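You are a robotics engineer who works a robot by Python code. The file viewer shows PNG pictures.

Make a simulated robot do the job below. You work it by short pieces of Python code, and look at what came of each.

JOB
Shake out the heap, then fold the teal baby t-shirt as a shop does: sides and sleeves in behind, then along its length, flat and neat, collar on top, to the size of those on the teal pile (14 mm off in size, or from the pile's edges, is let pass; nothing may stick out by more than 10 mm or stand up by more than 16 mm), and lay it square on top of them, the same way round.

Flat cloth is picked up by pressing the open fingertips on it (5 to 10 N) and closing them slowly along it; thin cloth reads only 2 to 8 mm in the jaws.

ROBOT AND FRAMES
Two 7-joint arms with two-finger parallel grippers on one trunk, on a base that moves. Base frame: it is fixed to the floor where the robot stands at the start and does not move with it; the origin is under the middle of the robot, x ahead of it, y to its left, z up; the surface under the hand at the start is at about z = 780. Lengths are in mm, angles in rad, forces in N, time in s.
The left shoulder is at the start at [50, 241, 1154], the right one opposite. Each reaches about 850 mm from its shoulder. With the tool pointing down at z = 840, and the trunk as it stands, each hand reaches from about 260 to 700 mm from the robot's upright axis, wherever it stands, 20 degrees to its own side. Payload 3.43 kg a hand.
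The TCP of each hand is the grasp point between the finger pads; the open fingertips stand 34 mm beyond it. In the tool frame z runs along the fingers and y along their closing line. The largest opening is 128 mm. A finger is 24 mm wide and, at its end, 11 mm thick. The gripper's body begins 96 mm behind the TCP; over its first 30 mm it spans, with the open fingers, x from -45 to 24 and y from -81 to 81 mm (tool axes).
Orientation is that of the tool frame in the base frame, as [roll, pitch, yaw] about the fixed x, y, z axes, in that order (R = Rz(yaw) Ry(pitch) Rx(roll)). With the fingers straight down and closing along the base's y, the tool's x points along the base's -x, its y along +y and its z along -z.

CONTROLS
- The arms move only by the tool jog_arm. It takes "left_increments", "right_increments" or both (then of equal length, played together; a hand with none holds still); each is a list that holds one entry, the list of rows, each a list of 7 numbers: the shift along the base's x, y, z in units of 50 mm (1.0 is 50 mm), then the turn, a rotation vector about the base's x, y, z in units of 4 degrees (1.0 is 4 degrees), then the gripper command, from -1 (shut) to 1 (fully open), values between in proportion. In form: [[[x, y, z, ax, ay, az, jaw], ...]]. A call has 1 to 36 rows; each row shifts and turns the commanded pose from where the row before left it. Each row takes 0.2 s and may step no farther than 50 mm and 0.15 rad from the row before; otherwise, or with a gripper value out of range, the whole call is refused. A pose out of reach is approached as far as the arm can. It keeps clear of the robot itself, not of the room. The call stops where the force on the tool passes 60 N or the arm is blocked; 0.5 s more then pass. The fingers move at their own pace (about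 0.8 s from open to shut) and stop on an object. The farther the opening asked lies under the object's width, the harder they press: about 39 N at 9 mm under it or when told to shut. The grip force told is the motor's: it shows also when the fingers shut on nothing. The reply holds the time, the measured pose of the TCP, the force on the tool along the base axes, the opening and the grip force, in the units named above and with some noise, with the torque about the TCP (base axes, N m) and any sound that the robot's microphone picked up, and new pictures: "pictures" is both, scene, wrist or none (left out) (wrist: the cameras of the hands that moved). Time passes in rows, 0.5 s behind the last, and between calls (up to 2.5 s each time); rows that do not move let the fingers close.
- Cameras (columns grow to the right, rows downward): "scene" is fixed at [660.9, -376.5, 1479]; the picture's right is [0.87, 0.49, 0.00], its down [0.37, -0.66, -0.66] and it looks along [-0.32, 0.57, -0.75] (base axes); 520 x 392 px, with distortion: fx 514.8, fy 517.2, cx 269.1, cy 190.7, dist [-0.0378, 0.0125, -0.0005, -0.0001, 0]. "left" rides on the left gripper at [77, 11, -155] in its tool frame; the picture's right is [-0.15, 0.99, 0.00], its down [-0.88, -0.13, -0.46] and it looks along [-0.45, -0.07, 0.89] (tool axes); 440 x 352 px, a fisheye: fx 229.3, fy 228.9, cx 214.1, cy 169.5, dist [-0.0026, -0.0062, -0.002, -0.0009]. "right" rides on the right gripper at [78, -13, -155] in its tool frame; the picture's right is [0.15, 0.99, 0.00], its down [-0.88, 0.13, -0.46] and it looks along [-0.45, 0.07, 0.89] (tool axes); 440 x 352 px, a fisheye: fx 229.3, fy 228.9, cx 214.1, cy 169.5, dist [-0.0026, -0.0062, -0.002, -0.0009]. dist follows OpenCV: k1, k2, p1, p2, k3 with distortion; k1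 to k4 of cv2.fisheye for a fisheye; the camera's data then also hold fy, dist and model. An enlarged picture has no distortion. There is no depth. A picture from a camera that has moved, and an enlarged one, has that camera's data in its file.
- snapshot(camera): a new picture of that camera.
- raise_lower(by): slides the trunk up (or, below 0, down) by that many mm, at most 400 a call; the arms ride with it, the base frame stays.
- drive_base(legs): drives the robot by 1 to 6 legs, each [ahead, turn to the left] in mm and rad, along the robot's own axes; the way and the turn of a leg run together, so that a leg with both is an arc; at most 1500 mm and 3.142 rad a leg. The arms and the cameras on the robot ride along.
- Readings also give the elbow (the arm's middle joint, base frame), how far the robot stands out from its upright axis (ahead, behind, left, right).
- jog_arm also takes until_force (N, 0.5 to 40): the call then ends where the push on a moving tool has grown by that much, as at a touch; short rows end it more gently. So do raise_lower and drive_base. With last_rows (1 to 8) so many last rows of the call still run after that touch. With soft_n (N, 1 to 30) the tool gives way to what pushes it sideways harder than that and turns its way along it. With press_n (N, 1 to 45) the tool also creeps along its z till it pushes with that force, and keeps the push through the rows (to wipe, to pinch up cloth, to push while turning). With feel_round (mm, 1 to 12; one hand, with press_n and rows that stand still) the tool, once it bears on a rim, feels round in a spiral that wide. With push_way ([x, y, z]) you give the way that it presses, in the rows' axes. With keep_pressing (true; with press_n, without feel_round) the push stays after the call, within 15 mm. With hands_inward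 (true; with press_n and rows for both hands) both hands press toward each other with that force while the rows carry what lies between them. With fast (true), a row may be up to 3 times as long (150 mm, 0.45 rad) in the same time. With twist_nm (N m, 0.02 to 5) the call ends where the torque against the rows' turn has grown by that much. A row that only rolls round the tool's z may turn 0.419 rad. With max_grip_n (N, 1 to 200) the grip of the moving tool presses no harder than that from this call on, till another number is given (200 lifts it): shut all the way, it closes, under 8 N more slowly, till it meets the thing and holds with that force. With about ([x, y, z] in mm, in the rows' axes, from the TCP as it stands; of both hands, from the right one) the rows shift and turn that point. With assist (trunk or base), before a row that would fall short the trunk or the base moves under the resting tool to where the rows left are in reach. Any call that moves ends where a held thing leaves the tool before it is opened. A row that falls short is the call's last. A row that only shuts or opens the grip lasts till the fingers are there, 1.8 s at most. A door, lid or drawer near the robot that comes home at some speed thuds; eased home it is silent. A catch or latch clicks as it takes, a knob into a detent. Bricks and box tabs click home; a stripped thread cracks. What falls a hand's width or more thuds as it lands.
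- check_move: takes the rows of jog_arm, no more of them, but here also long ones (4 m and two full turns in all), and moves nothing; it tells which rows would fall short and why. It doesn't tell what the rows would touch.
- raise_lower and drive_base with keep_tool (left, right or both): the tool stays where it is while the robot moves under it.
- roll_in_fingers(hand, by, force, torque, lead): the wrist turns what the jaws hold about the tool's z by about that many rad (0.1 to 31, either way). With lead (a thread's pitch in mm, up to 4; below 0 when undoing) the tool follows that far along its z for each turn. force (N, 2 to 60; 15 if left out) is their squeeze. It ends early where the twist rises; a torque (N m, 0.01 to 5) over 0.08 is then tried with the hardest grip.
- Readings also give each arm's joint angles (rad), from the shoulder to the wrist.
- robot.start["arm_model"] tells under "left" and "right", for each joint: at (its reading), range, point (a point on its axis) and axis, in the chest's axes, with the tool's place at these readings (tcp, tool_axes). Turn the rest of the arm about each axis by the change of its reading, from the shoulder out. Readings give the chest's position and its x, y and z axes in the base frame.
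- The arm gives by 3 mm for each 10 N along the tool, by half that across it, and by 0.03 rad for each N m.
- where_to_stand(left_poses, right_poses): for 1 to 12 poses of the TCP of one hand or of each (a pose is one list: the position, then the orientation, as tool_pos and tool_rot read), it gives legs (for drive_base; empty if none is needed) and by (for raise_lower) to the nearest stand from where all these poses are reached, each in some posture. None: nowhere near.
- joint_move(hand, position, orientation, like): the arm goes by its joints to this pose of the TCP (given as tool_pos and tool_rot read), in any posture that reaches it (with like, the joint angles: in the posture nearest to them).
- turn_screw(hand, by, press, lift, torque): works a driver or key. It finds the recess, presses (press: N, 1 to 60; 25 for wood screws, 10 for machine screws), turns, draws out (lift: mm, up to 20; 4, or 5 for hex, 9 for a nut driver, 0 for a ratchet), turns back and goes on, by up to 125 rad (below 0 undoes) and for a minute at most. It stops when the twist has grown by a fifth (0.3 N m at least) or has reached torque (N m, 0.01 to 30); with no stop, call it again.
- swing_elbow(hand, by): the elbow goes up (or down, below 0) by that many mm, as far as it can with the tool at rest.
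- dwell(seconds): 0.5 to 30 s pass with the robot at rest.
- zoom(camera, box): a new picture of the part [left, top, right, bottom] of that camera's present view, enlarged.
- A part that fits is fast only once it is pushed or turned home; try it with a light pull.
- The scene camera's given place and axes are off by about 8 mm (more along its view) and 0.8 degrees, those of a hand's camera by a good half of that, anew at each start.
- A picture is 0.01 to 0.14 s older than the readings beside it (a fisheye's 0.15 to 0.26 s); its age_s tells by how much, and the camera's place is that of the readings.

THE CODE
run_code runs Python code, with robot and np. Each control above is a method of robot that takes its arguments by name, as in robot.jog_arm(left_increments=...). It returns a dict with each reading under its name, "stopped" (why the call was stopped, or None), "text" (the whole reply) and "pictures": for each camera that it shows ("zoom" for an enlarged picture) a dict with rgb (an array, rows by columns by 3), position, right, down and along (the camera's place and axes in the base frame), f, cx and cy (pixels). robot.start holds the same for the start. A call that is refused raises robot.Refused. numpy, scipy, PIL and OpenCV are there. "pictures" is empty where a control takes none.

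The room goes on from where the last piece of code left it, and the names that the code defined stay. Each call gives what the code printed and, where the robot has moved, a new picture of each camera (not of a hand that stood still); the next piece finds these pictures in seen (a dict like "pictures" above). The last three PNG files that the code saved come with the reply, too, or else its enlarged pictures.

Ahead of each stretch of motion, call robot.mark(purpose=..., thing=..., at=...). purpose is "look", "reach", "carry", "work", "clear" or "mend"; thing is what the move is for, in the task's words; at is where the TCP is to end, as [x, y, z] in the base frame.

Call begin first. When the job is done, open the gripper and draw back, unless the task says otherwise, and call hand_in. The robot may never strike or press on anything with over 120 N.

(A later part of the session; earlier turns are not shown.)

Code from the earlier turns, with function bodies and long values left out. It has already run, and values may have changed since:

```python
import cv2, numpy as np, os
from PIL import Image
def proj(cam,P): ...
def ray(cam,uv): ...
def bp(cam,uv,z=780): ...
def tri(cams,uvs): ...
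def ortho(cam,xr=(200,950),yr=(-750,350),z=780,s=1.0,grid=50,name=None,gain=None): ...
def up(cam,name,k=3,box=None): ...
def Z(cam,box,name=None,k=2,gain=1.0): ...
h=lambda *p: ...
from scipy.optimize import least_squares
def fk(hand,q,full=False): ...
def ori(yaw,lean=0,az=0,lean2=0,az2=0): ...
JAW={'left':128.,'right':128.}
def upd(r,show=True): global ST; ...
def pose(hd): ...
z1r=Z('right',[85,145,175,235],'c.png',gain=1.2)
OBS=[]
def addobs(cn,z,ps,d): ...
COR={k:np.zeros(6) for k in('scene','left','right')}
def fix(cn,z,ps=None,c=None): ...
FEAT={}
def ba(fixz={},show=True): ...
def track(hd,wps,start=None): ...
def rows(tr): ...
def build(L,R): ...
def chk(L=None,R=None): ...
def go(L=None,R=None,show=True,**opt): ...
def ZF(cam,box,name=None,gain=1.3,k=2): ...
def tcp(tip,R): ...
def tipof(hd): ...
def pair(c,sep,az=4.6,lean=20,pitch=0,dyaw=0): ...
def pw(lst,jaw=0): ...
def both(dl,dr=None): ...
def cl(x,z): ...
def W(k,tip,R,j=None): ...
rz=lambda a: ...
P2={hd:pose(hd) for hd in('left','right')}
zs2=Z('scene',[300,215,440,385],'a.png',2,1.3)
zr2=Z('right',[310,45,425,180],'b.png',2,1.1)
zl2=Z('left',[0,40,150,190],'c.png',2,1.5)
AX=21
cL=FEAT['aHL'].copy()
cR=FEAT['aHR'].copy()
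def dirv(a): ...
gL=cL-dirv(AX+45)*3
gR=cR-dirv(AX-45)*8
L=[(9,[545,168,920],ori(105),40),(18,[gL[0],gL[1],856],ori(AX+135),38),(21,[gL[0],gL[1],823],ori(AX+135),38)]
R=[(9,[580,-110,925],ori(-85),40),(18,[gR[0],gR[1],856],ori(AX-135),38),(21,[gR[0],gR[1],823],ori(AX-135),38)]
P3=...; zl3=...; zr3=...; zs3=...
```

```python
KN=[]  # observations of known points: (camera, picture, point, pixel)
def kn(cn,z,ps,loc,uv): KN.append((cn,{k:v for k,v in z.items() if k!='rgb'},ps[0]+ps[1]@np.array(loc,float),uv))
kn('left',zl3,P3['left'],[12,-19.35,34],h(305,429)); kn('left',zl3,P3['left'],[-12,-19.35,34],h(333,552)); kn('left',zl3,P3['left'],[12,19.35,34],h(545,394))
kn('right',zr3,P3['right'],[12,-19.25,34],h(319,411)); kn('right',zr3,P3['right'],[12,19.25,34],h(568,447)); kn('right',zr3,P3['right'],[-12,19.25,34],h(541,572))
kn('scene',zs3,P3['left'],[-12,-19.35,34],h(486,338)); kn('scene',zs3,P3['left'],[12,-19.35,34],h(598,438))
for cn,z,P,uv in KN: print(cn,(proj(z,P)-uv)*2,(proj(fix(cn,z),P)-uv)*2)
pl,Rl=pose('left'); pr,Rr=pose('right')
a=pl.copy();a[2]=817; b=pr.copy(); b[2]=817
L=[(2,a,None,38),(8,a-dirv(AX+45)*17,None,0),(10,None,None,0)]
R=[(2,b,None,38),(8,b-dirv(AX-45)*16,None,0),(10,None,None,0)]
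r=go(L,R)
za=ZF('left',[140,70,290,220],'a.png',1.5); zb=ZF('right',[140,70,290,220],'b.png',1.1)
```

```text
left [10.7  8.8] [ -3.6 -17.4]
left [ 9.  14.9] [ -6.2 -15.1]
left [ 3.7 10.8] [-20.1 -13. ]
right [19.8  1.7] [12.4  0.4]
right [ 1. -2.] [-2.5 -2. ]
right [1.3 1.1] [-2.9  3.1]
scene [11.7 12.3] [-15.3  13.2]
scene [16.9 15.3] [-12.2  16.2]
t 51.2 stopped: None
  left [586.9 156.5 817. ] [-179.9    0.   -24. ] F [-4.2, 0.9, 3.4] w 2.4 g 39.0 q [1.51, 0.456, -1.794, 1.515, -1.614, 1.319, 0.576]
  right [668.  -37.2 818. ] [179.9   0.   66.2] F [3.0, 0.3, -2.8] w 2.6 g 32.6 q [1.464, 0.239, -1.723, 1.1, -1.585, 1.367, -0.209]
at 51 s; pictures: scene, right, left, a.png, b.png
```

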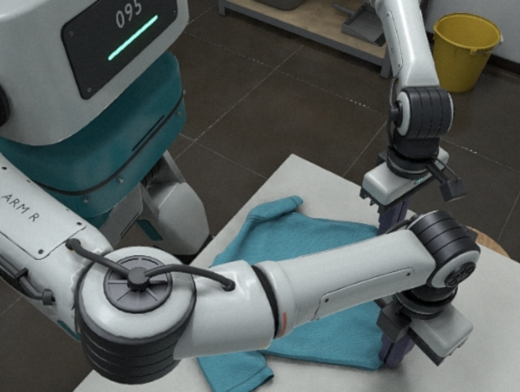

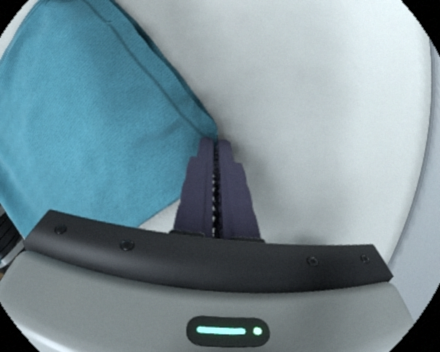

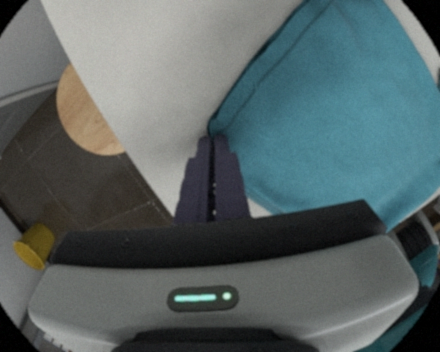

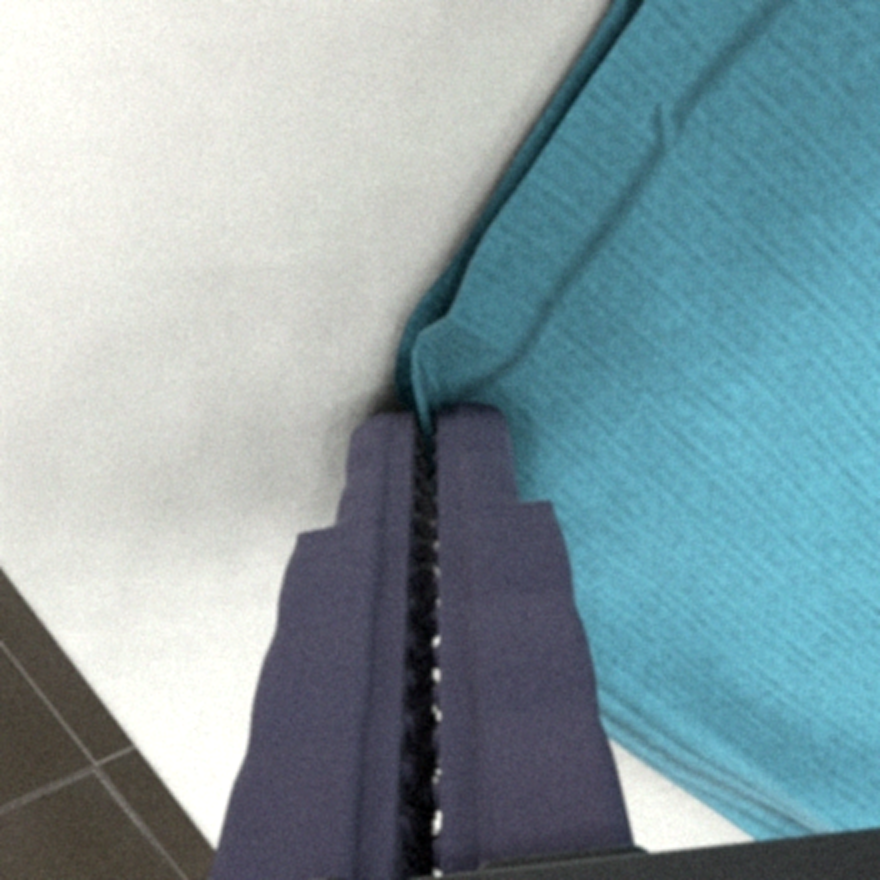

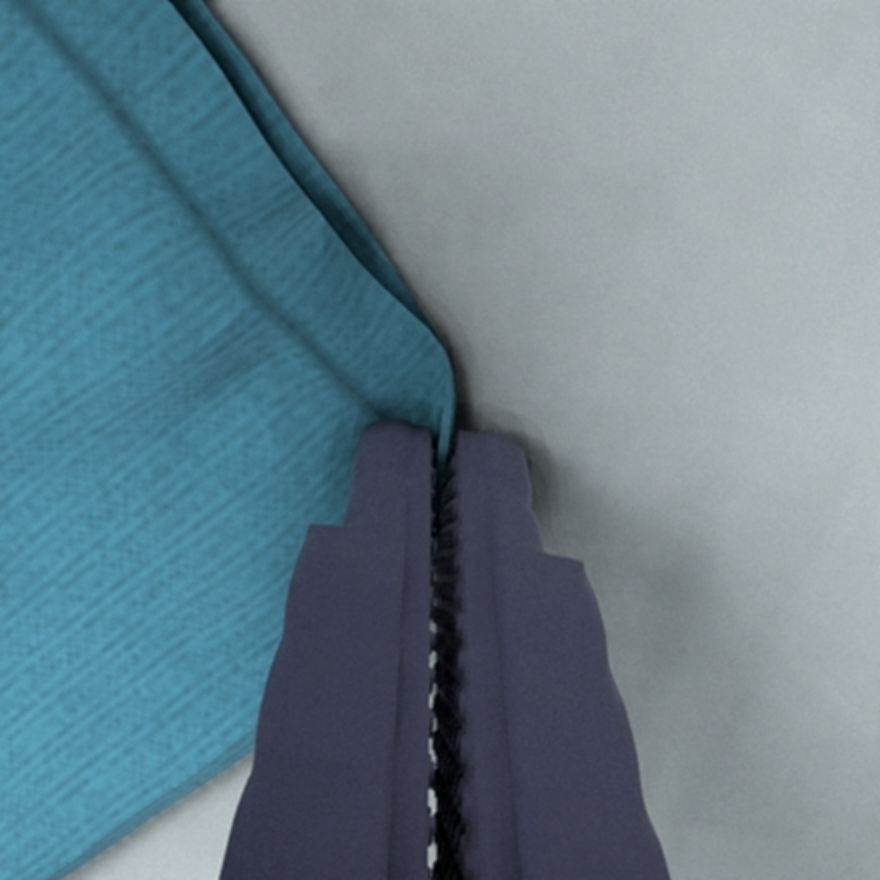

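```python
L,R=pw([(4,pair([592,48,845],211,21,10,-5,-30)),(9,pair([500,20,965],212,18,24,-15,-10)),(14,pair([420,-5,1085],212,15,30,-20,0)),(18,pair([400,-12,1160],212,15,30,-20,0))])
if chk(L,R):
    robot.mark(purpose='mend',thing='tucked shoulder of the teal baby t-shirt',at=L[-1][1].tolist())
    r=go(L,R)
```

```text
left_increments 18 max step 31.4 max turn 0.105
right_increments 18 max step 33.0 max turn 0.105
every row is in reach
t 55.2 stopped: None
  left [ 377.7  108.9 1187.9] [157.2 -28.  -63.6] F [-3.2, 0.4, 2.6] w 2.2 g 39.6 q [1.93, 0.866, -1.18, 2.019, -0.695, 1.499, 0.113]
  right [ 441.4 -128.5 1187.3] [-157.   -28.    93.8] F [1.8, 1.8, -2.1] w 2.6 g 32.7 q [1.843, 0.846, -1.192, 1.709, -0.644, 1.868, -0.417]
at 55 s; pictures: scene, right, left
```

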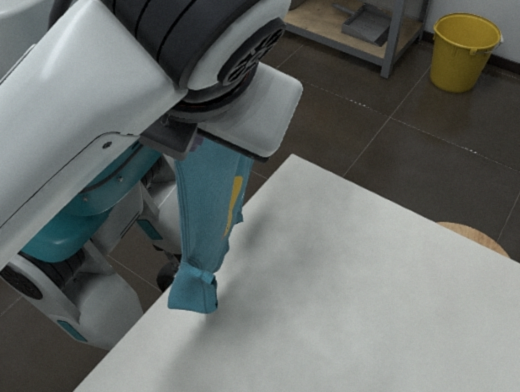

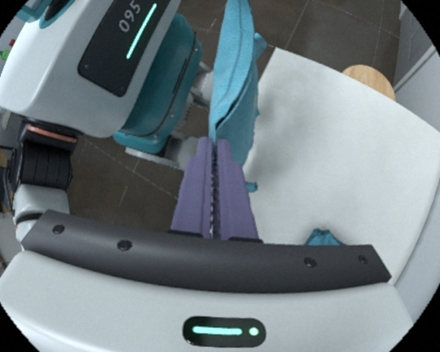

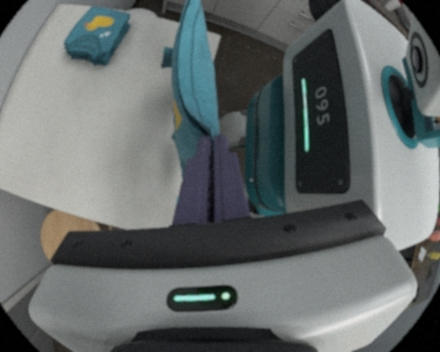

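```python
za=ZF('scene',[130,150,290,325],'a.png',1.5); zb=ZF('right',[190,10,290,210],'b.png',1.1); zc=ZF('left',[130,20,250,200],'c.png',1.5)
P4={hd:pose(hd) for hd in('left','right')}
zp4=Z('left',[55,0,140,75])
```

```text
at 58 s; pictures: a.png, b.png, c.png
```

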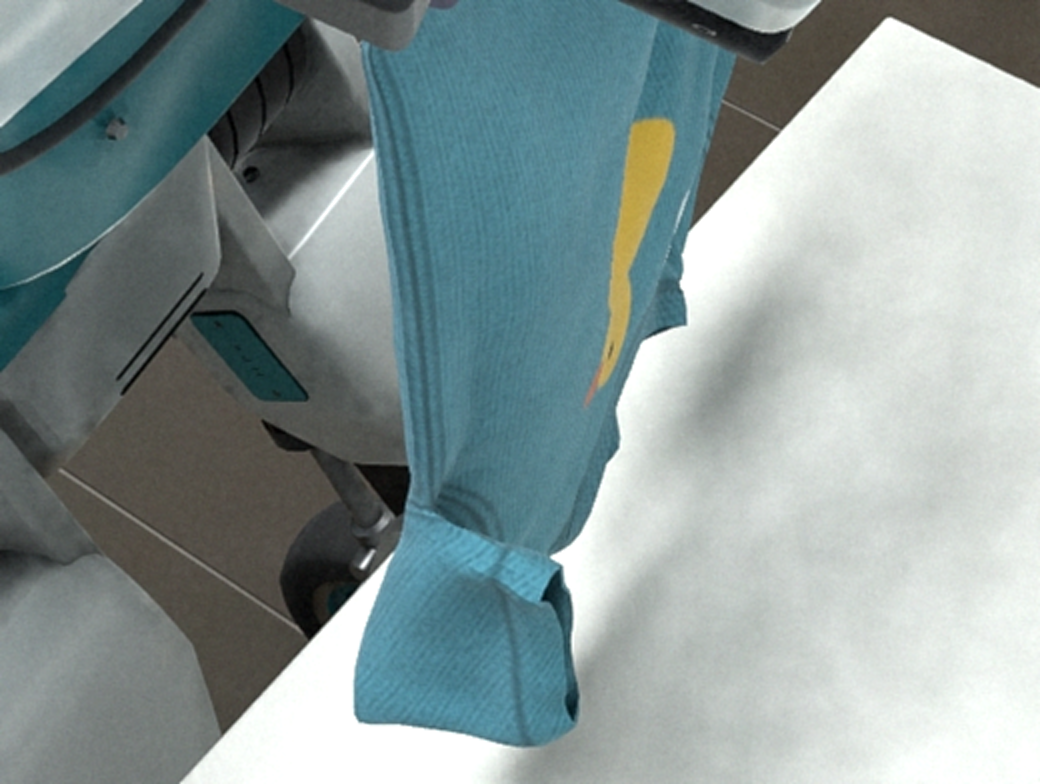

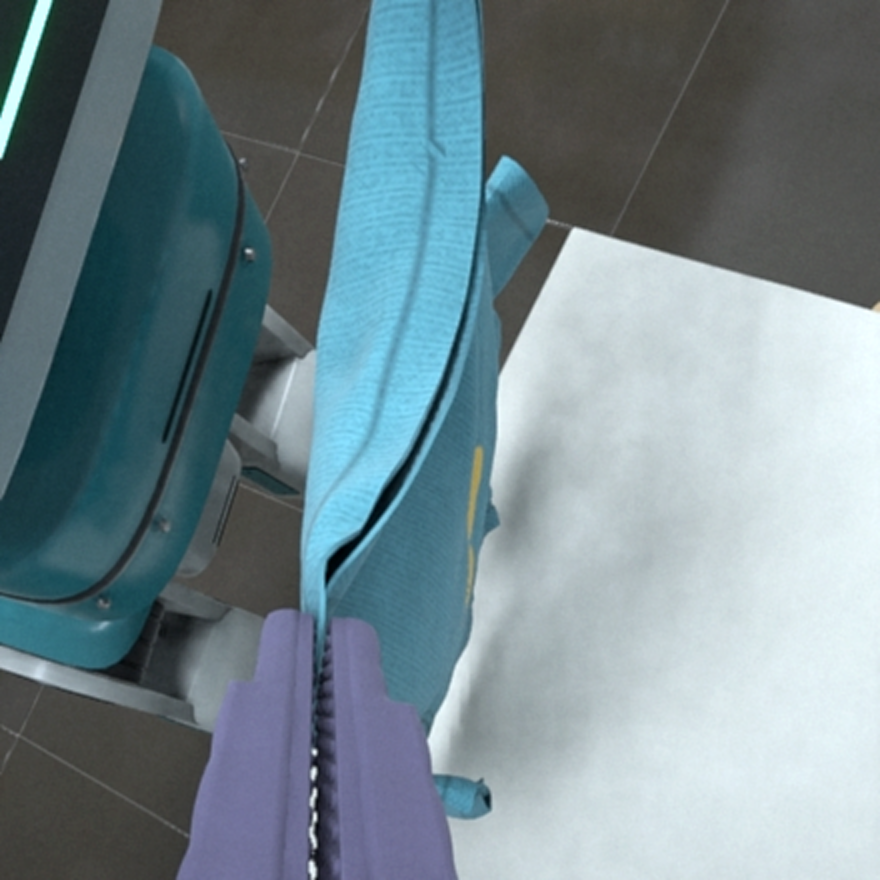

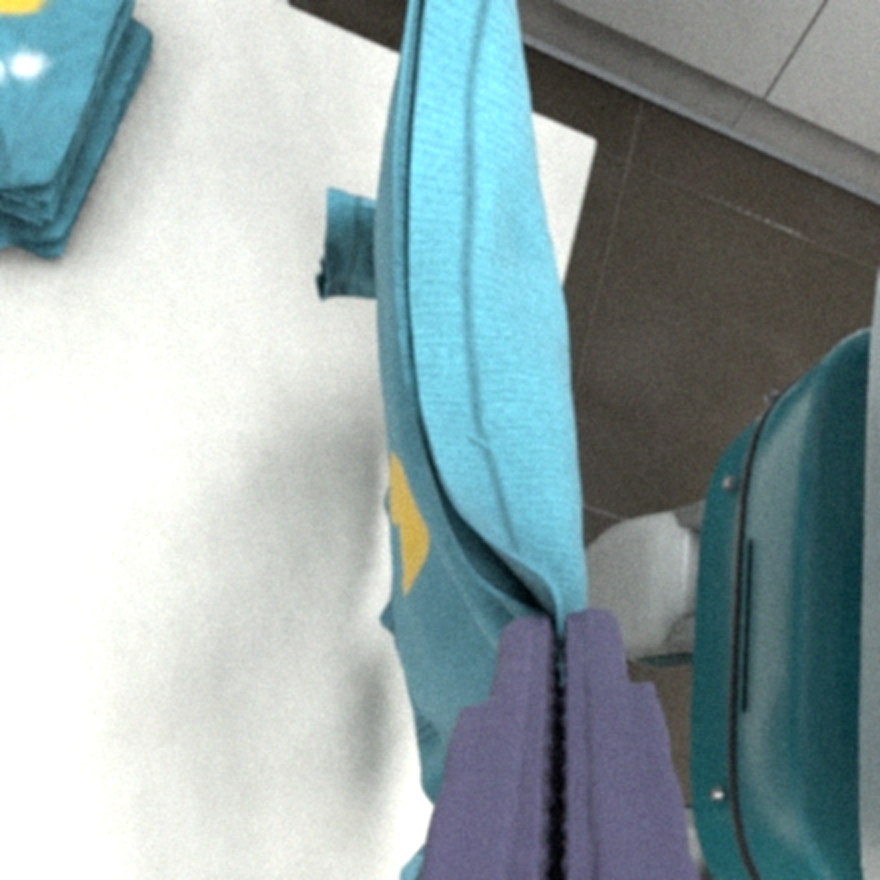

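```python
print('cuff under',tri([za,zc],[h(560,563),h(322,297)]),tri([za,zc,zb],[h(560,563),h(322,297),h(482,780)]))
print('cuff top',tri([za,zc],[h(565,735),h(330,188)]))
for nm,uv in(('armpit',h(415,510)),('shoulder',h(358,718))):
    print(nm,[bp(za,uv,z)[0].round(0).tolist() for z in((940,960,980) if nm=='armpit' else (850,870,890))])
print('left cuff',[bp(zb,h(525,180),z)[0].round(0).tolist() for z in (860,900,940)],[bp(za,h(686,322),z)[0].round(0).tolist() for z in (840,860,900,940)])
print('tip',tri([zb,zc],[h(499,522),h(381,618)]))
print(tipof('left'),tipof('right'))
```

```text
cuff under (array([ 449.7, -113.9,  932.6]), [np.float64(4.7022889335580045), np.float64(4.702288933557942)]) (array([ 451.8, -119.4,  932.2]), [np.float64(6.924106080416849), np.float64(6.970439357350897), np.float64(8.877255386322103)])
cuff top (array([ 466.8, -161.5,  933.7]), [np.float64(8.805501873214068), np.float64(8.805501873213977)])
armpit [[404.0, -125.0, 940.0], [413.0, -134.0, 960.0], [423.0, -144.0, 980.0]]
shoulder [[389.0, -152.0, 850.0], [398.0, -159.0, 870.0], [407.0, -166.0, 890.0]]
left cuff [[336.0, 225.0, 860.0], [349.0, 197.0, 900.0], [361.0, 168.0, 940.0]] [[393.0, 33.0, 840.0], [401.0, 20.0, 860.0], [418.0, -5.0, 900.0], [435.0, -31.0, 940.0]]
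tip (array([400.7,  18.5, 862. ]), [np.float64(0.6320859459521397), np.float64(0.6320859459520431)])
[ 372.5   89.9 1160.2] [ 427.2 -114.7 1159.7]
at 58 s; pictures: none, as the robot has not moved
```

```python
L,R=pw([(4,pair([372,-72,1110],212,16,30,-22,0)),(7,pair([405,-58,1052],212,18,30,-24,0)),(12,pair([515,22,990],212,20,26,-22,-6)),
        (17,pair([612,46,892],212,19,16,-12,-22)),(23,pair([690,64,792],212,18,0,6,-42))])
if chk(L,R):
    robot.mark(purpose='work',thing='lay the teal baby t-shirt flat, face down',at=L[-1][1].tolist())
    r=go(L,R)
```

```text
left_increments 23 max step 32.5 max turn 0.112
right_increments 23 max step 34.2 max turn 0.118
every row is in reach
t 63.1 stopped: None
  left [654.  163.6 825.1] [-175.9   -4.   -30.5] F [-5.1, 0.6, 2.1] w 2.2 g 39.2 q [1.552, 0.354, -1.852, 1.285, -1.6, 1.248, 0.347]
  right [719.4 -37.7 825.6] [175.6  -4.2  66.1] F [1.5, 3.0, -2.7] w 2.6 g 32.5 q [1.482, 0.188, -1.754, 0.932, -1.573, 1.264, -0.316]
at 63 s; pictures: scene, right, left
```

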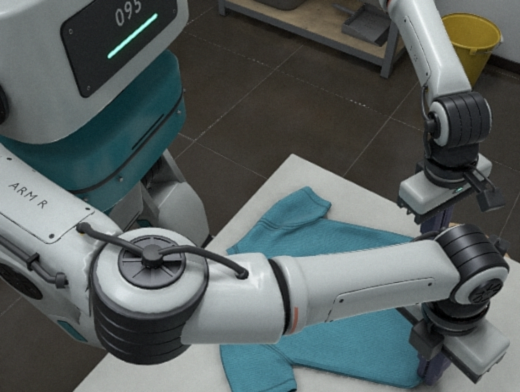

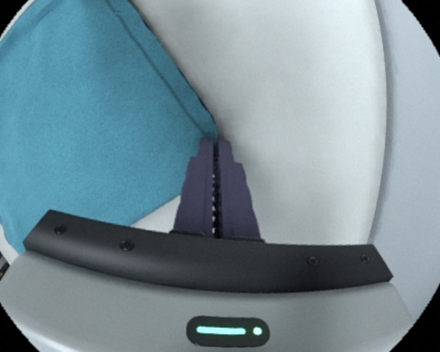

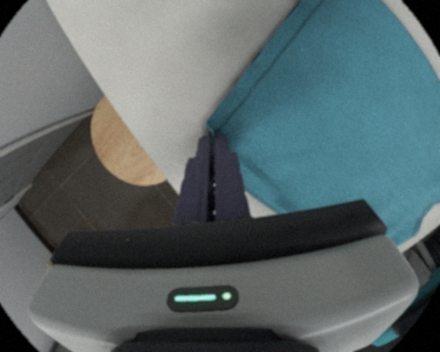

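```python
def ba(fixz={},show=True):
    names=sorted({k for o in OBS for k in o[3]})
    names=[n for n in names if sum(n in o[3] for o in OBS)>=2]
    X0=[tri([o[1] for o in OBS if n in o[3]],[o[3][n] for o in OBS if n in o[3]])[0] for n in names]
    cs=['scene','left','right']; sc=np.array([1,1,1,1e-3,1e-3,1e-3])
    def res(x):
        C={k:x[6*i:6*i+6]*sc for i,k in enumerate(cs)}; X=x[18:].reshape(-1,3); out=[]
        for cn,z,ps,d in OBS:
            zz=fix(cn,z,c=C[cn])
            for n,uv in d.items():
                if n in names:
                    v=X[names.index(n)]-zz['position']; dd=ray(zz,uv)[0]; out+=list((v-dd*(v@dd))/1.0)
        for cn,z,P,uv in KN:
            zz=fix(cn,z,c=C[cn]); v=P-zz['position']; dd=ray(zz,uv)[0]; out+=list((v-dd*(v@dd))/1.0)
        for i,k in enumerate(cs):
            s=(np.array([5,5,8,8,8,8.]) if k=='scene' else np.array([3,3,4,5,5,5.])); out+=list(x[6*i:6*i+6]/s)
        for n,zv in fixz.items(): out.append((X[names.index(n)][2]-zv[0])/zv[1])
        return np.array(out)
    s=least_squares(res,np.r_[np.zeros(18),np.ravel(X0)],loss='soft_l1')
    for i,k in enumerate(cs): COR[k]=s.x[6*i:6*i+6]*sc
    for n,p in zip(names,s.x[18:].reshape(-1,3)): FEAT[n]=p
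    if show:
        print(s.x[:18].reshape(3,6),'rms',np.sqrt(np.mean(s.fun**2)))
        print({n:FEAT[n].round(1).tolist() for n in names if n[0] in 'pbt'})
addobs('left',zl3,P3['left'],dict(aN=h(784,84)))
OBS.pop()
ba({'tNL':(779,2)})
za=ZF('scene',[190,170,440,392],'a.png',1.3)
ortho(za,(330,780),(-240,250),z=783,s=2,grid=20,name='b.png',gain=1.3)
Image.fromarray(cv2.resize(zp4['rgb'],None,fx=2,fy=2,interpolation=cv2.INTER_CUBIC)).save('c.png')
```

```text
[[ 2.7  1.7 -4.  -1.8 -1.8 -7.1]
 [ 1.8  1.2 -4.5 -6.   0.1 -8.3]
 [ 1.2 -0.2  6.5  3.4 -0.  -2.9]] rms 0.4059416838485663
{'bCN': [645.4, -165.5, 791.5], 'bH': [613.3, -177.2, 783.0], 'pCF': [726.2, -184.9, 830.1], 'pCN': [642.9, -170.9, 832.4], 'pFF': [722.7, -349.0, 840.9], 'pSN': [610.3, -190.7, 831.6], 'tNL': [356.3, 255.9, 777.3]}
at 63 s; pictures: a.png, b.png, c.png
```

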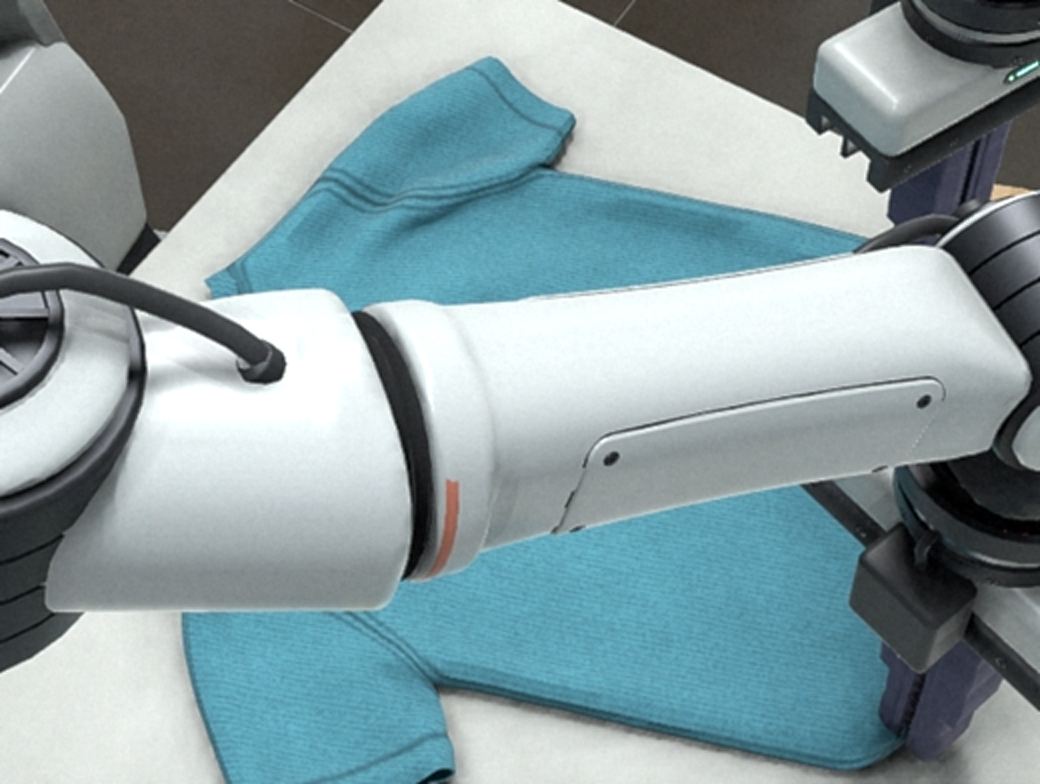

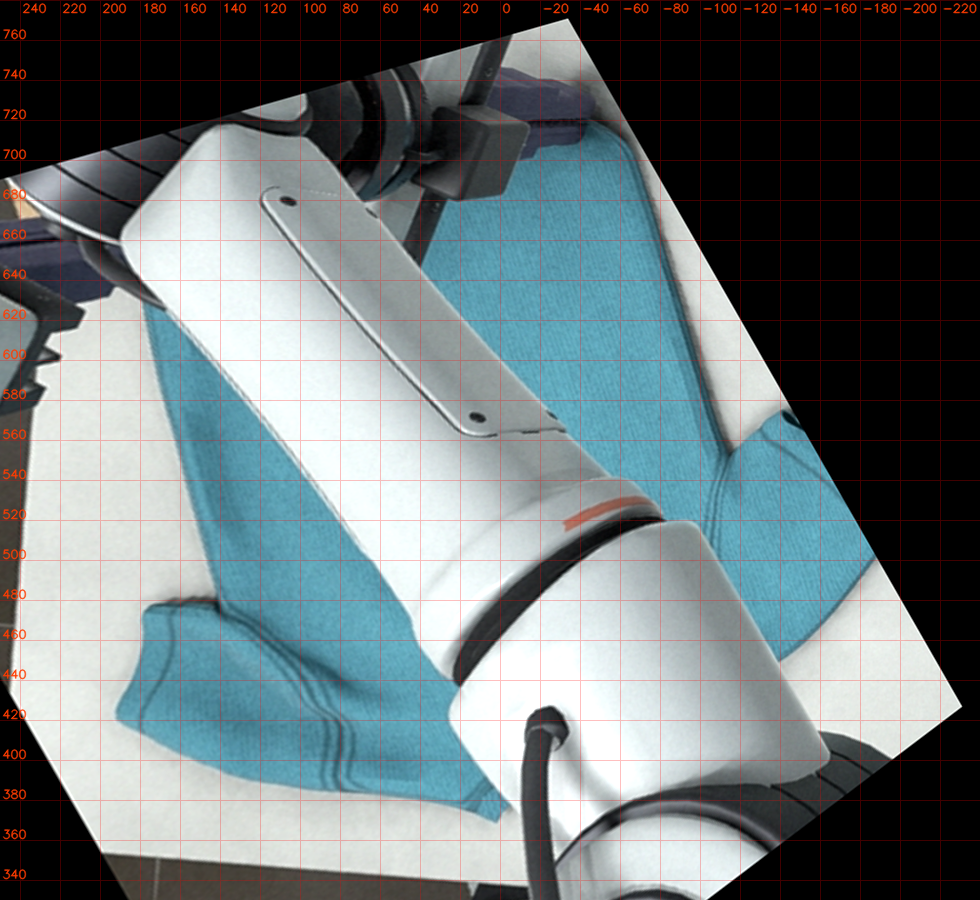

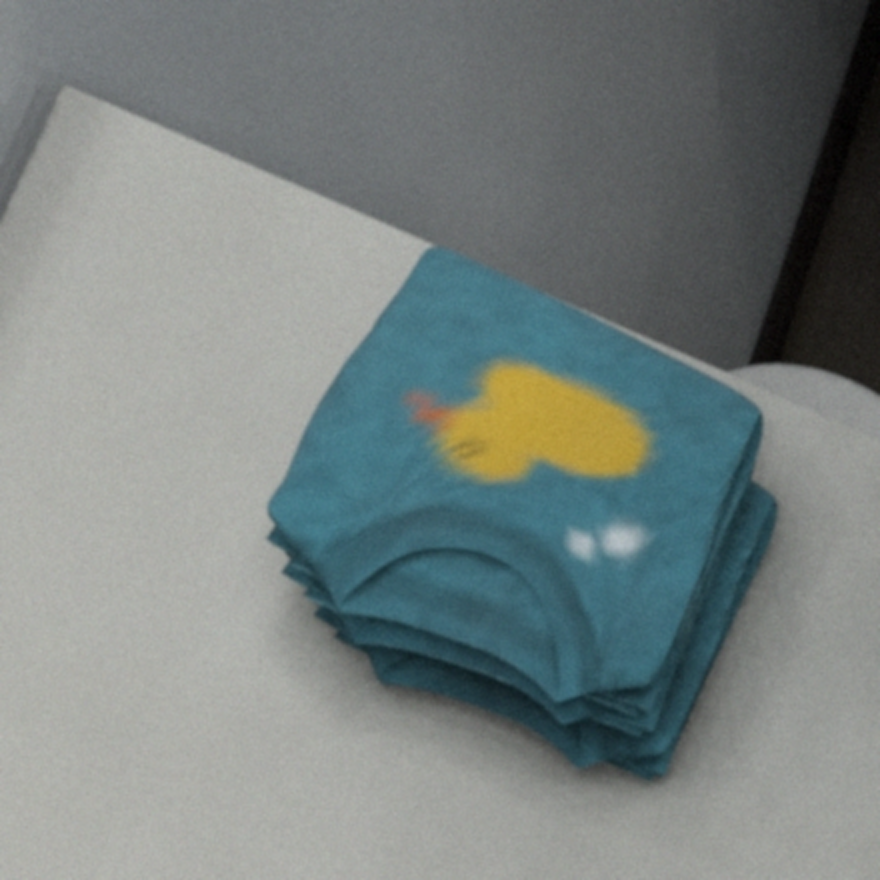

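```python
addobs('left',zp4,P4['left'],dict(pCN=h(561,701),pCF=h(334,611),pSN=h(657,684),pSF=h(268,510),pFN=h(761,411),pFF=h(432,247),bCN=h(582,768),bH=h(667,772)))
ba({'tNL':(779,2)})
o1=ortho(fix('left',zp4),(560,780),(-380,-140),z=833,s=3,grid=20,gain=1.4); o2=ortho(fix('right',z1r),(560,780),(-380,-140),z=833,s=3,grid=20,gain=1.1)
Image.fromarray(np.hstack([o1,o2])).save('a.png')
```

```text
[[ 2.4  1.4 -3.6 -1.9 -1.5 -6.2]
 [ 2.2  1.2 -4.7 -6.1 -1.8 -7.8]
 [ 1.3 -0.2  6.2  3.4 -0.3 -2.4]] rms 0.4628486877673717
{'bCN': [644.5, -165.6, 792.6], 'bH': [612.4, -177.5, 784.2], 'pCF': [725.8, -184.8, 831.2], 'pCN': [641.9, -170.8, 833.6], 'pFF': [720.1, -345.6, 844.2], 'pFN': [586.6, -324.1, 844.6], 'pSF': [756.2, -216.0, 833.2], 'pSN': [609.2, -190.7, 832.8], 'tNL': [356.3, 255.8, 777.7]}
at 63 s; pictures: a.png
```

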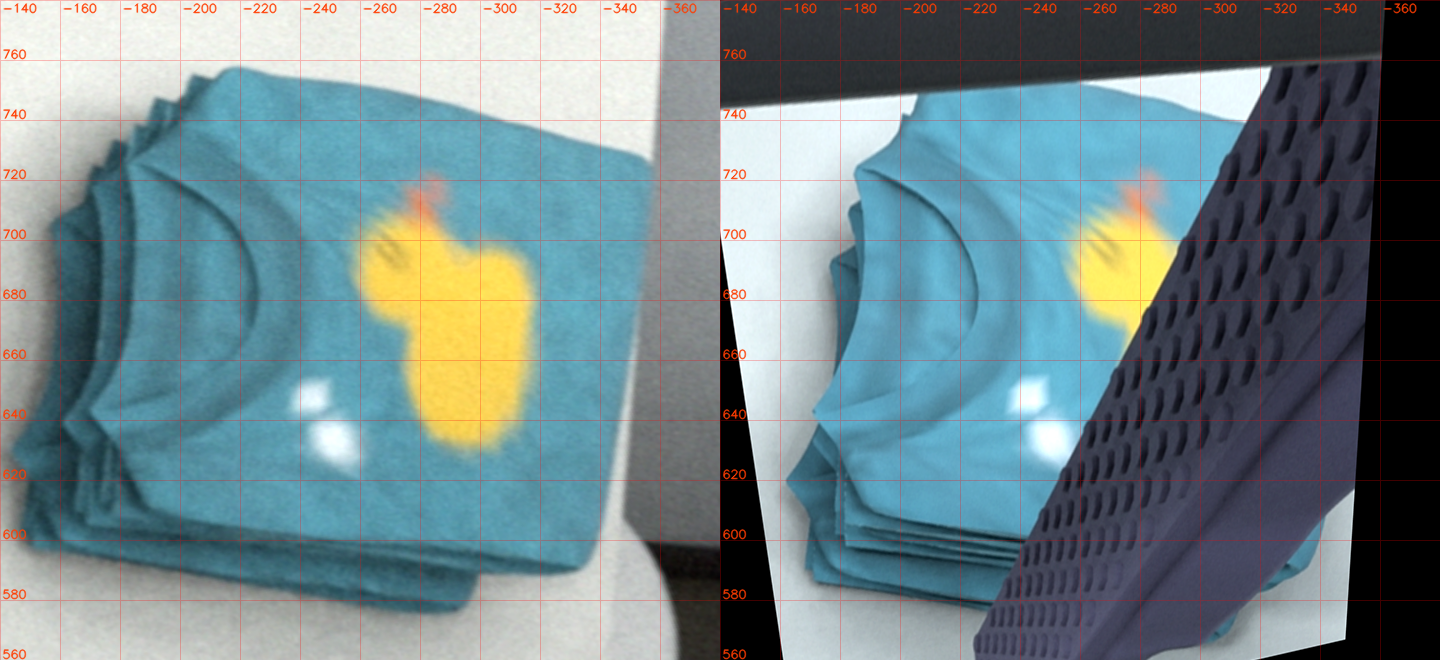

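```python
pr,Rr=pose('right'); d=dirv(-27)
R=[(3,pr+d*3+[0,0,-3],Rr,22),(5,pr+d*17+[0,0,-1],Rr,26),(8,pr+d*14+[-10,0,50],ori(-102,6,198),30),(15,[590,-25,945],ori(-55,4,230),38),(21,[505,25,955],ori(-12,4,270),38)]
if chk(None,R):
    robot.mark(purpose='reach',thing='left sleeve of the teal baby t-shirt',at=[424,185,817])
    r=go(None,R)
```

```text
right_increments 21 max step 25.2 max turn 0.166
every row is in reach
Traceback (most recent call last):
  File "code44", line 6, in <module>
    r=go(None,R)
  File "code15", line 38, in go
    kw=build(L,R); r=robot.jog_arm(**kw,**opt)
                     ~~~~~~~~~~~~~^^^^^^^^^^^^
Refused: row 17 steps farther than a row can; nothing moved
at 63 s; pictures: scene
```

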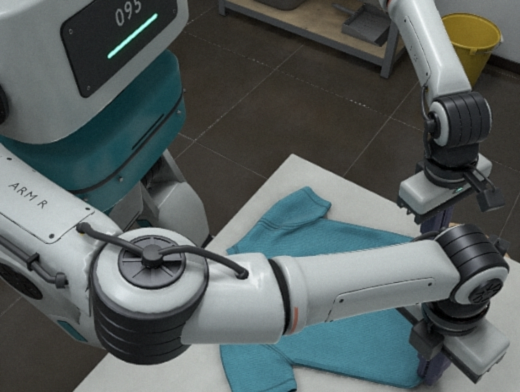

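```python
def chk(L=None,R=None):
    kw=build(L,R); ok=True
    for k,v in kw.items():
        a=np.array(v[0]); s=np.linalg.norm(a[:,:3],axis=1).max()*50; t=np.radians(np.linalg.norm(a[:,3:6],axis=1).max()*4)
        print(k,len(a),'max step',round(s,1),'max turn',round(t,3)); ok&= s<50 and t<0.15 and len(a)<=36
    t=robot.check_move(**kw)['text']; print(t); return ok and t.startswith('every row is in reach')
R=[(3,pr+d*3+[0,0,-3],Rr,22),(5,pr+d*17+[0,0,-1],Rr,26),(8,pr+d*14+[-10,0,50],ori(-102,6,198),30),(15,[590,-25,945],ori(-55,4,230),38),(22,[505,25,955],ori(-12,4,270),38)]
if chk(None,R):
    robot.mark(purpose='reach',thing='left sleeve of the teal baby t-shirt',at=[424,185,817])
    r=go(None,R)
```

```text
right_increments 22 max step 25.6 max turn 0.143
every row is in reach
t 68.3 stopped: None
  left [653.9 163.4 825.3] [-175.9   -4.   -30.5] F [-4.4, 1.7, 2.4] w 2.2 g 39.3 q [1.552, 0.354, -1.852, 1.286, -1.6, 1.248, 0.346]
  right [505.5  24.9 954.8] [175.7  -0.6 168.2] F [0.9, 0.9, -2.5] w 38.3 g 0.1 q [1.703, 0.333, -1.6, 1.799, -1.449, 1.482, -1.395]
at 68 s; pictures: scene, right
```

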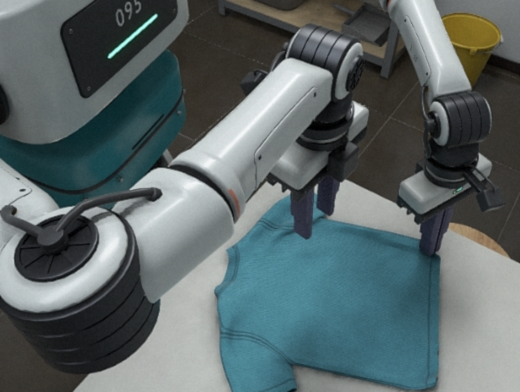

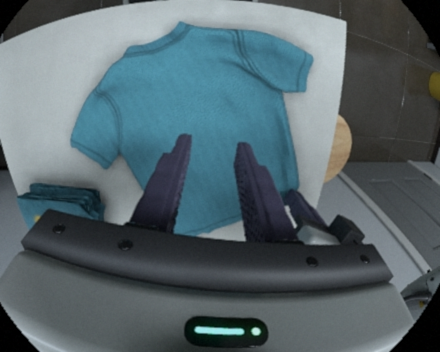

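```python
def orthoF(cam,O,az,ur,vr,z=783,s=2.,grid=20,gain=1.0,name=None,lines=()):
    u=dirv(az); v=dirv(az+90); O=np.array([O[0],O[1],0.])
    c=dict(cam); M=np.array([u,v,[0,0,1]])
    c['position']=M@(np.asarray(cam['position'])-O)
    for k in('right','down','along'): c[k]=M@np.asarray(cam[k])
    im=ortho(c,ur,vr,z=z,s=s,grid=grid,gain=gain)
    for (a,b) in lines:
        cv2.line(im,(int((vr[1]-a[1])*s),int((ur[1]-a[0])*s)),(int((vr[1]-b[1])*s),int((ur[1]-b[0])*s)),(255,255,0),1)
    if name: Image.fromarray(im).save(name)
    return im
P5={hd:pose(hd) for hd in('left','right')}
zA=Z('right',[60,10,200,180]); zB=Z('right',[170,10,325,165]); zS=Z('scene',[205,190,450,392]); zC=Z('right',[60,10,325,245])
O=(383,-39); AX=18
orthoF(fix('right',zC),O,AX,(-30,360),(-230,230),gain=1.1,name='a.png')
orthoF(fix('scene',zS),O,AX,(-30,360),(-230,230),gain=1.3,name='b.png')
```

```text
at 68 s; pictures: a.png, b.png
```

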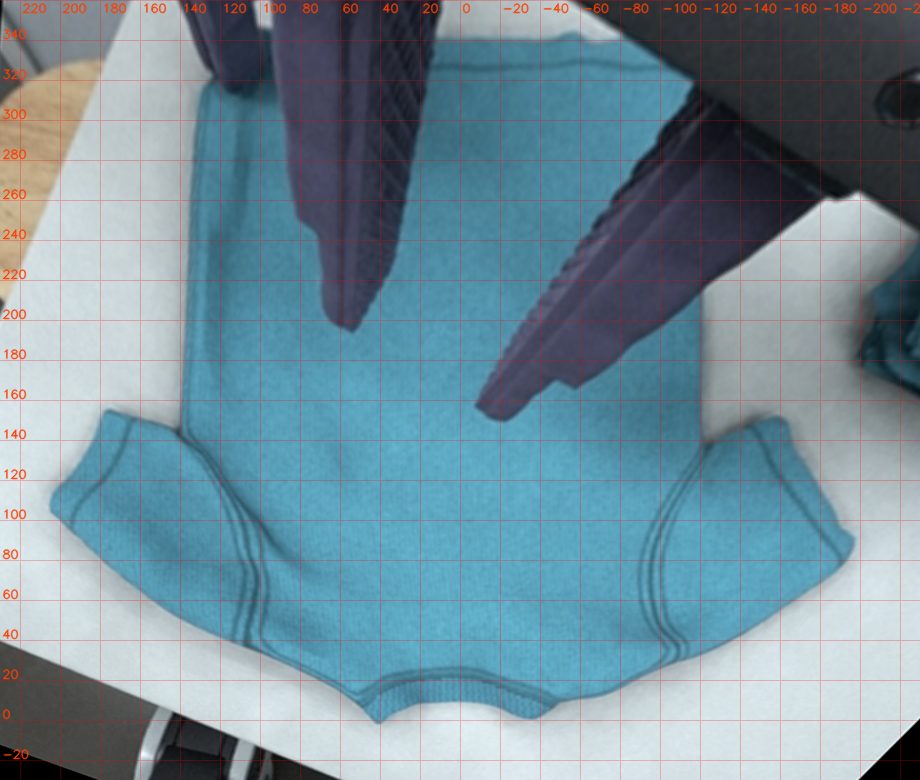

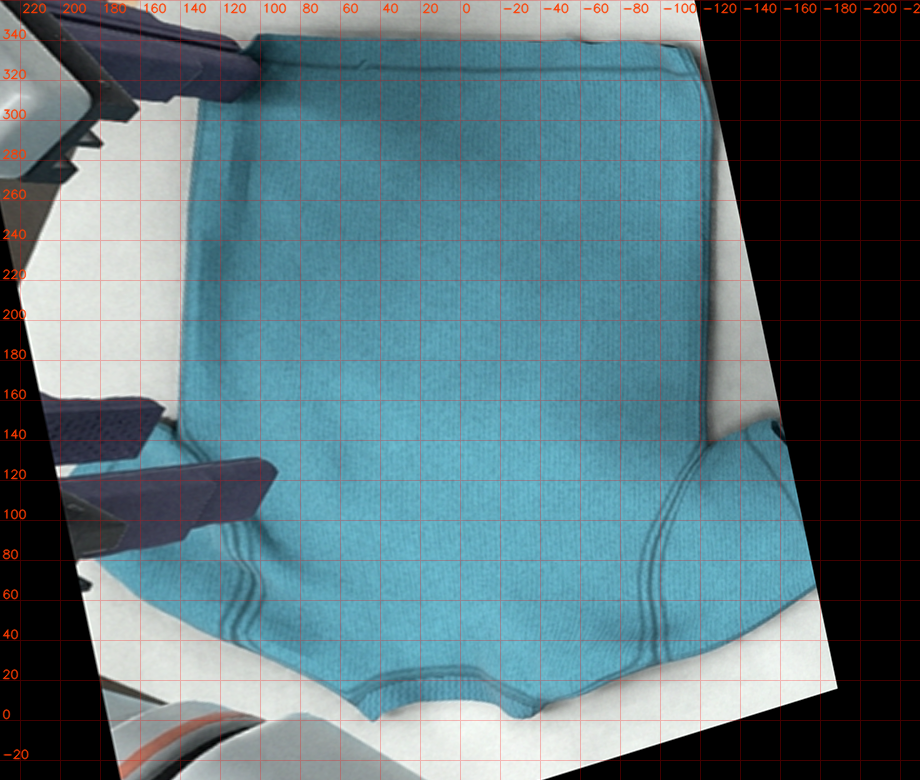

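```python
O=np.array([383,-39,0.])+dirv(108)*6; AX=17.3
def F(u,v,z=0): return O+dirv(AX)*u+dirv(AX+90)*v+np.array([0,0,z])
def uv(p): q=np.array(p)-O; return np.array([q@dirv(AX),q@dirv(AX+90),p[2]])
zB2=ZF('right',[230,20,325,110],'a.png',1.1)
print(uv(tipof('left')))
ps=proj(za,[[422,192,783]]); print(ps*2)
```

```text
[322.3 106.6 791.5]
[[491.9  56.3]]
at 68 s; pictures: a.png
```

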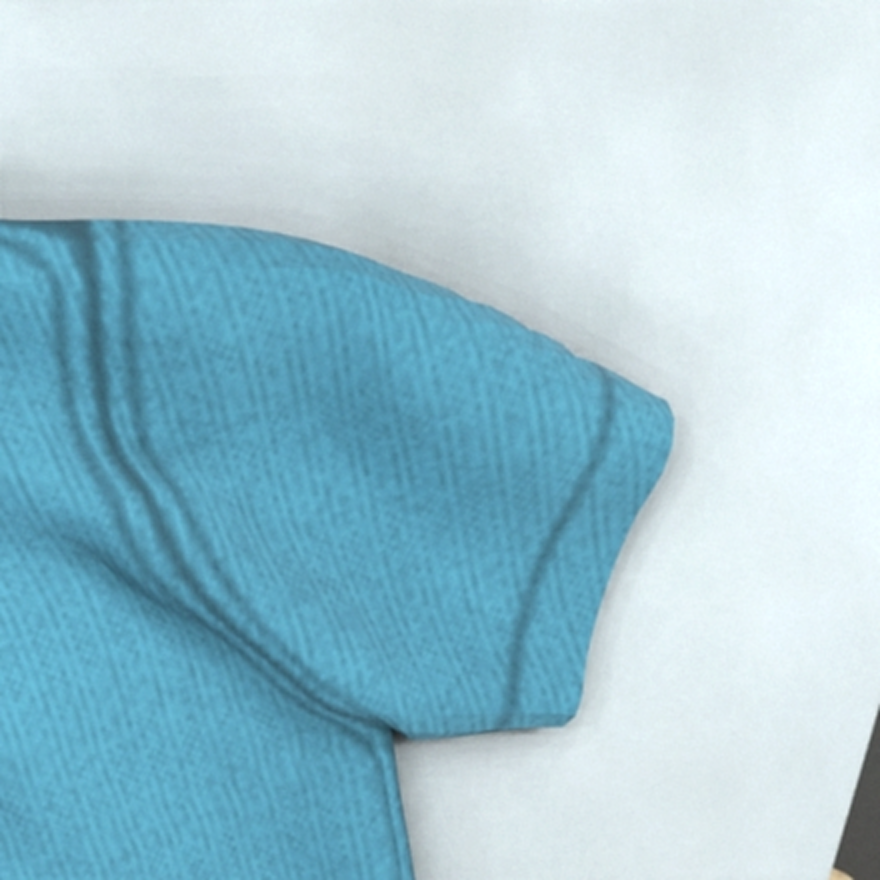

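```python
p,e=tri([za,zB2],[h(492,56),h(672,412)]); print(p,e,uv(p))
p2,e=tri([za,zB2],[h(576,122),h(577,718)]); print(p2,e,uv(p2))
cu=uv(p)
g=F(cu[0]-1,cu[1]-8)
Rg=ori(AX+5,4,AX-90)
R=[W(6,[g[0]+12,g[1]-25,850],ori(AX,4,AX-90),40),W(9,[g[0],g[1],812],Rg,40),W(12,[g[0],g[1],788],Rg,40)]
chk(None,R); print(g)
```

```text
[421.5 189.9 784.5] [np.float64(1.221347608733504), np.float64(1.2213476087335497)] [104.9 201.1 784.5]
[476.3 181.7 775. ] [np.float64(1.2738430550511075), np.float64(1.27384305505108)] [154.8 177.  775. ]
right_increments 12 max step 37.0 max turn 0.117
every row is in reach
[422.9 182.    0. ]
at 68 s; pictures: scene
```

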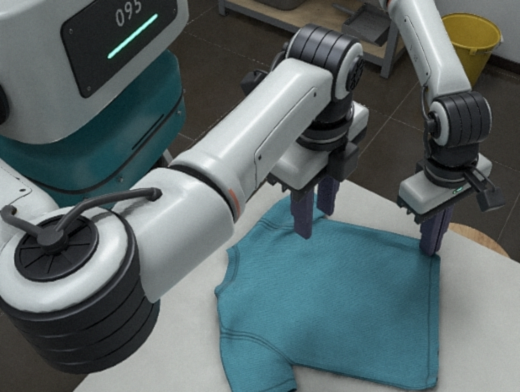

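```python
g=np.array([423.5,181,0]); Rg=ori(AX+5,2,AX+90)
R=[W(6,[g[0]+10,g[1]-22,852],ori(AX,0,0),40),W(9,[g[0],g[1],812],Rg,40),W(12,[g[0],g[1],787],Rg,40)]
if chk(None,R):
    r=go(None,R)
    zb=ZF('right',[140,70,290,220],'a.png',1.1); zs=ZF('scene',[260,160,360,235],'b.png',1.4)
```

```text
right_increments 12 max step 38.0 max turn 0.118
every row is in reach
t 71.0 stopped: None
  left [653.9 163.6 825.3] [-175.9   -4.   -30.5] F [-3.7, 1.7, 2.2] w 2.2 g 38.6 q [1.552, 0.354, -1.852, 1.286, -1.6, 1.248, 0.346]
  right [421.9 182.2 820.8] [-177.9   -0.1 -157.9] F [-0.1, 0.3, 0.3] w 40.3 g 0.1 q [1.485, -0.298, -1.806, 1.365, -1.616, 1.386, -1.772]
at 71 s; pictures: scene, right, a.png, b.png
```

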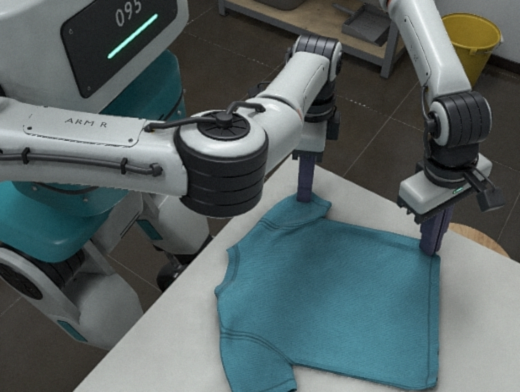

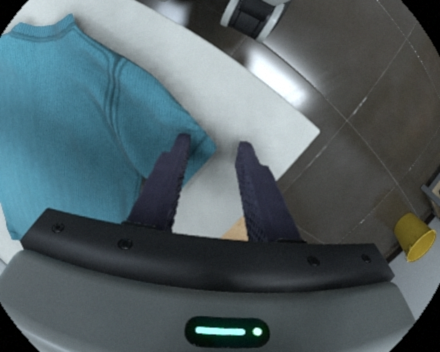

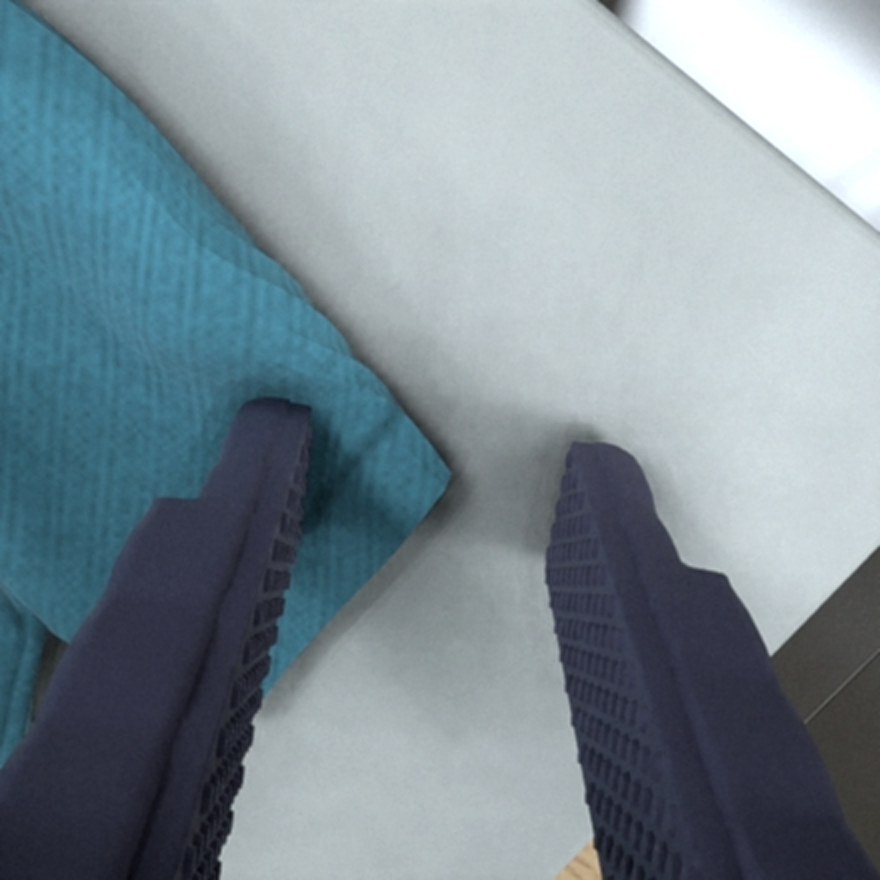

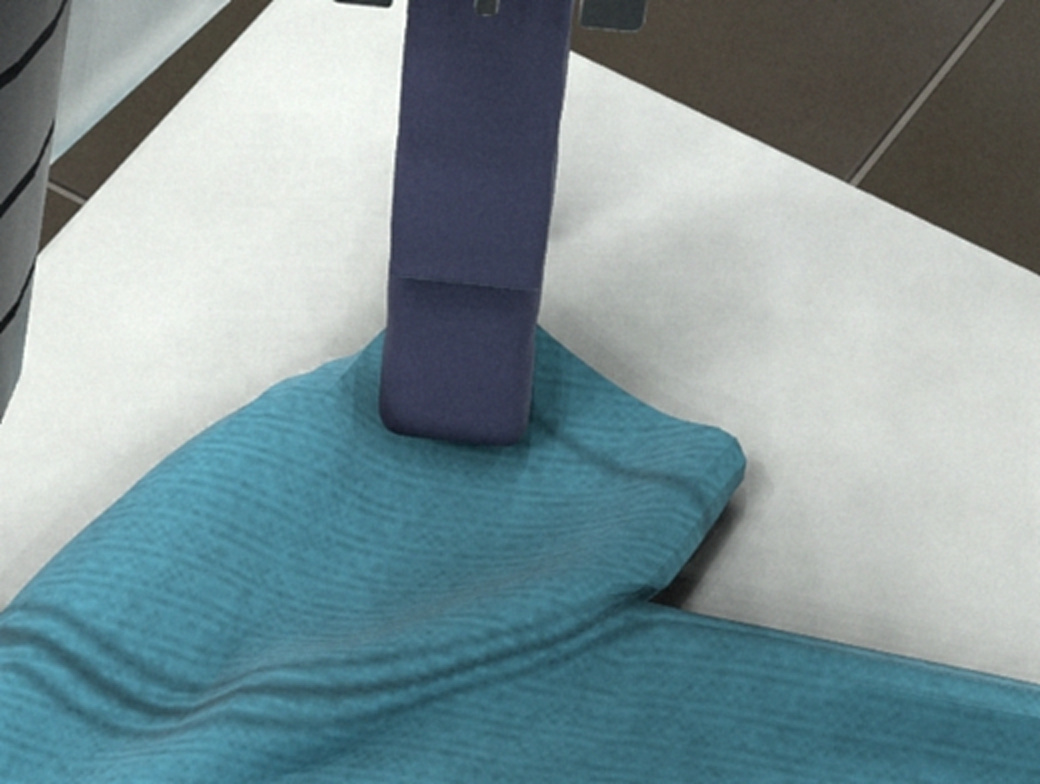

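```python
def pinch_rows(w0,shift,down=3.,wait=5,n=7):
    g=w0/64-1; rw=[[0,0,-down/50,0,0,0,g]]+[[0,0,0,0,0,0,g] for _ in range(wait)]
    for i in range(n): rw.append([float(shift[0])/50/n,float(shift[1])/50/n,0,0,0,0,w0*(1-(i+1)/n)/64-1])
    return rw+[[0,0,0,0,0,0,-1]]*2
r=upd(robot.jog_arm(right_increments=[pinch_rows(40,dirv(AX+5-90)*17,down=4)],press_n=6)); JAW['right']=0
zb=ZF('right',[140,70,290,220],'a.png',1.1); zs=ZF('scene',[260,160,360,235],'b.png',1.4)
print(uv(tipof('right')))
```

```text
t 74.3 stopped: None
  left [653.7 163.6 825.5] [-175.9   -4.   -30.5] F [-3.0, 1.3, 1.7] w 2.2 g 38.5 q [1.552, 0.354, -1.852, 1.286, -1.6, 1.248, 0.346]
  right [428.3 168.  817.6] [-178.1   -0.1 -158. ] F [-1.7, 1.6, 5.4] w 2.6 g 32.2 q [1.485, -0.25, -1.813, 1.41, -1.623, 1.372, -1.773]
[104.9 177.  783.6]
at 74 s; pictures: scene, right, a.png, b.png
```

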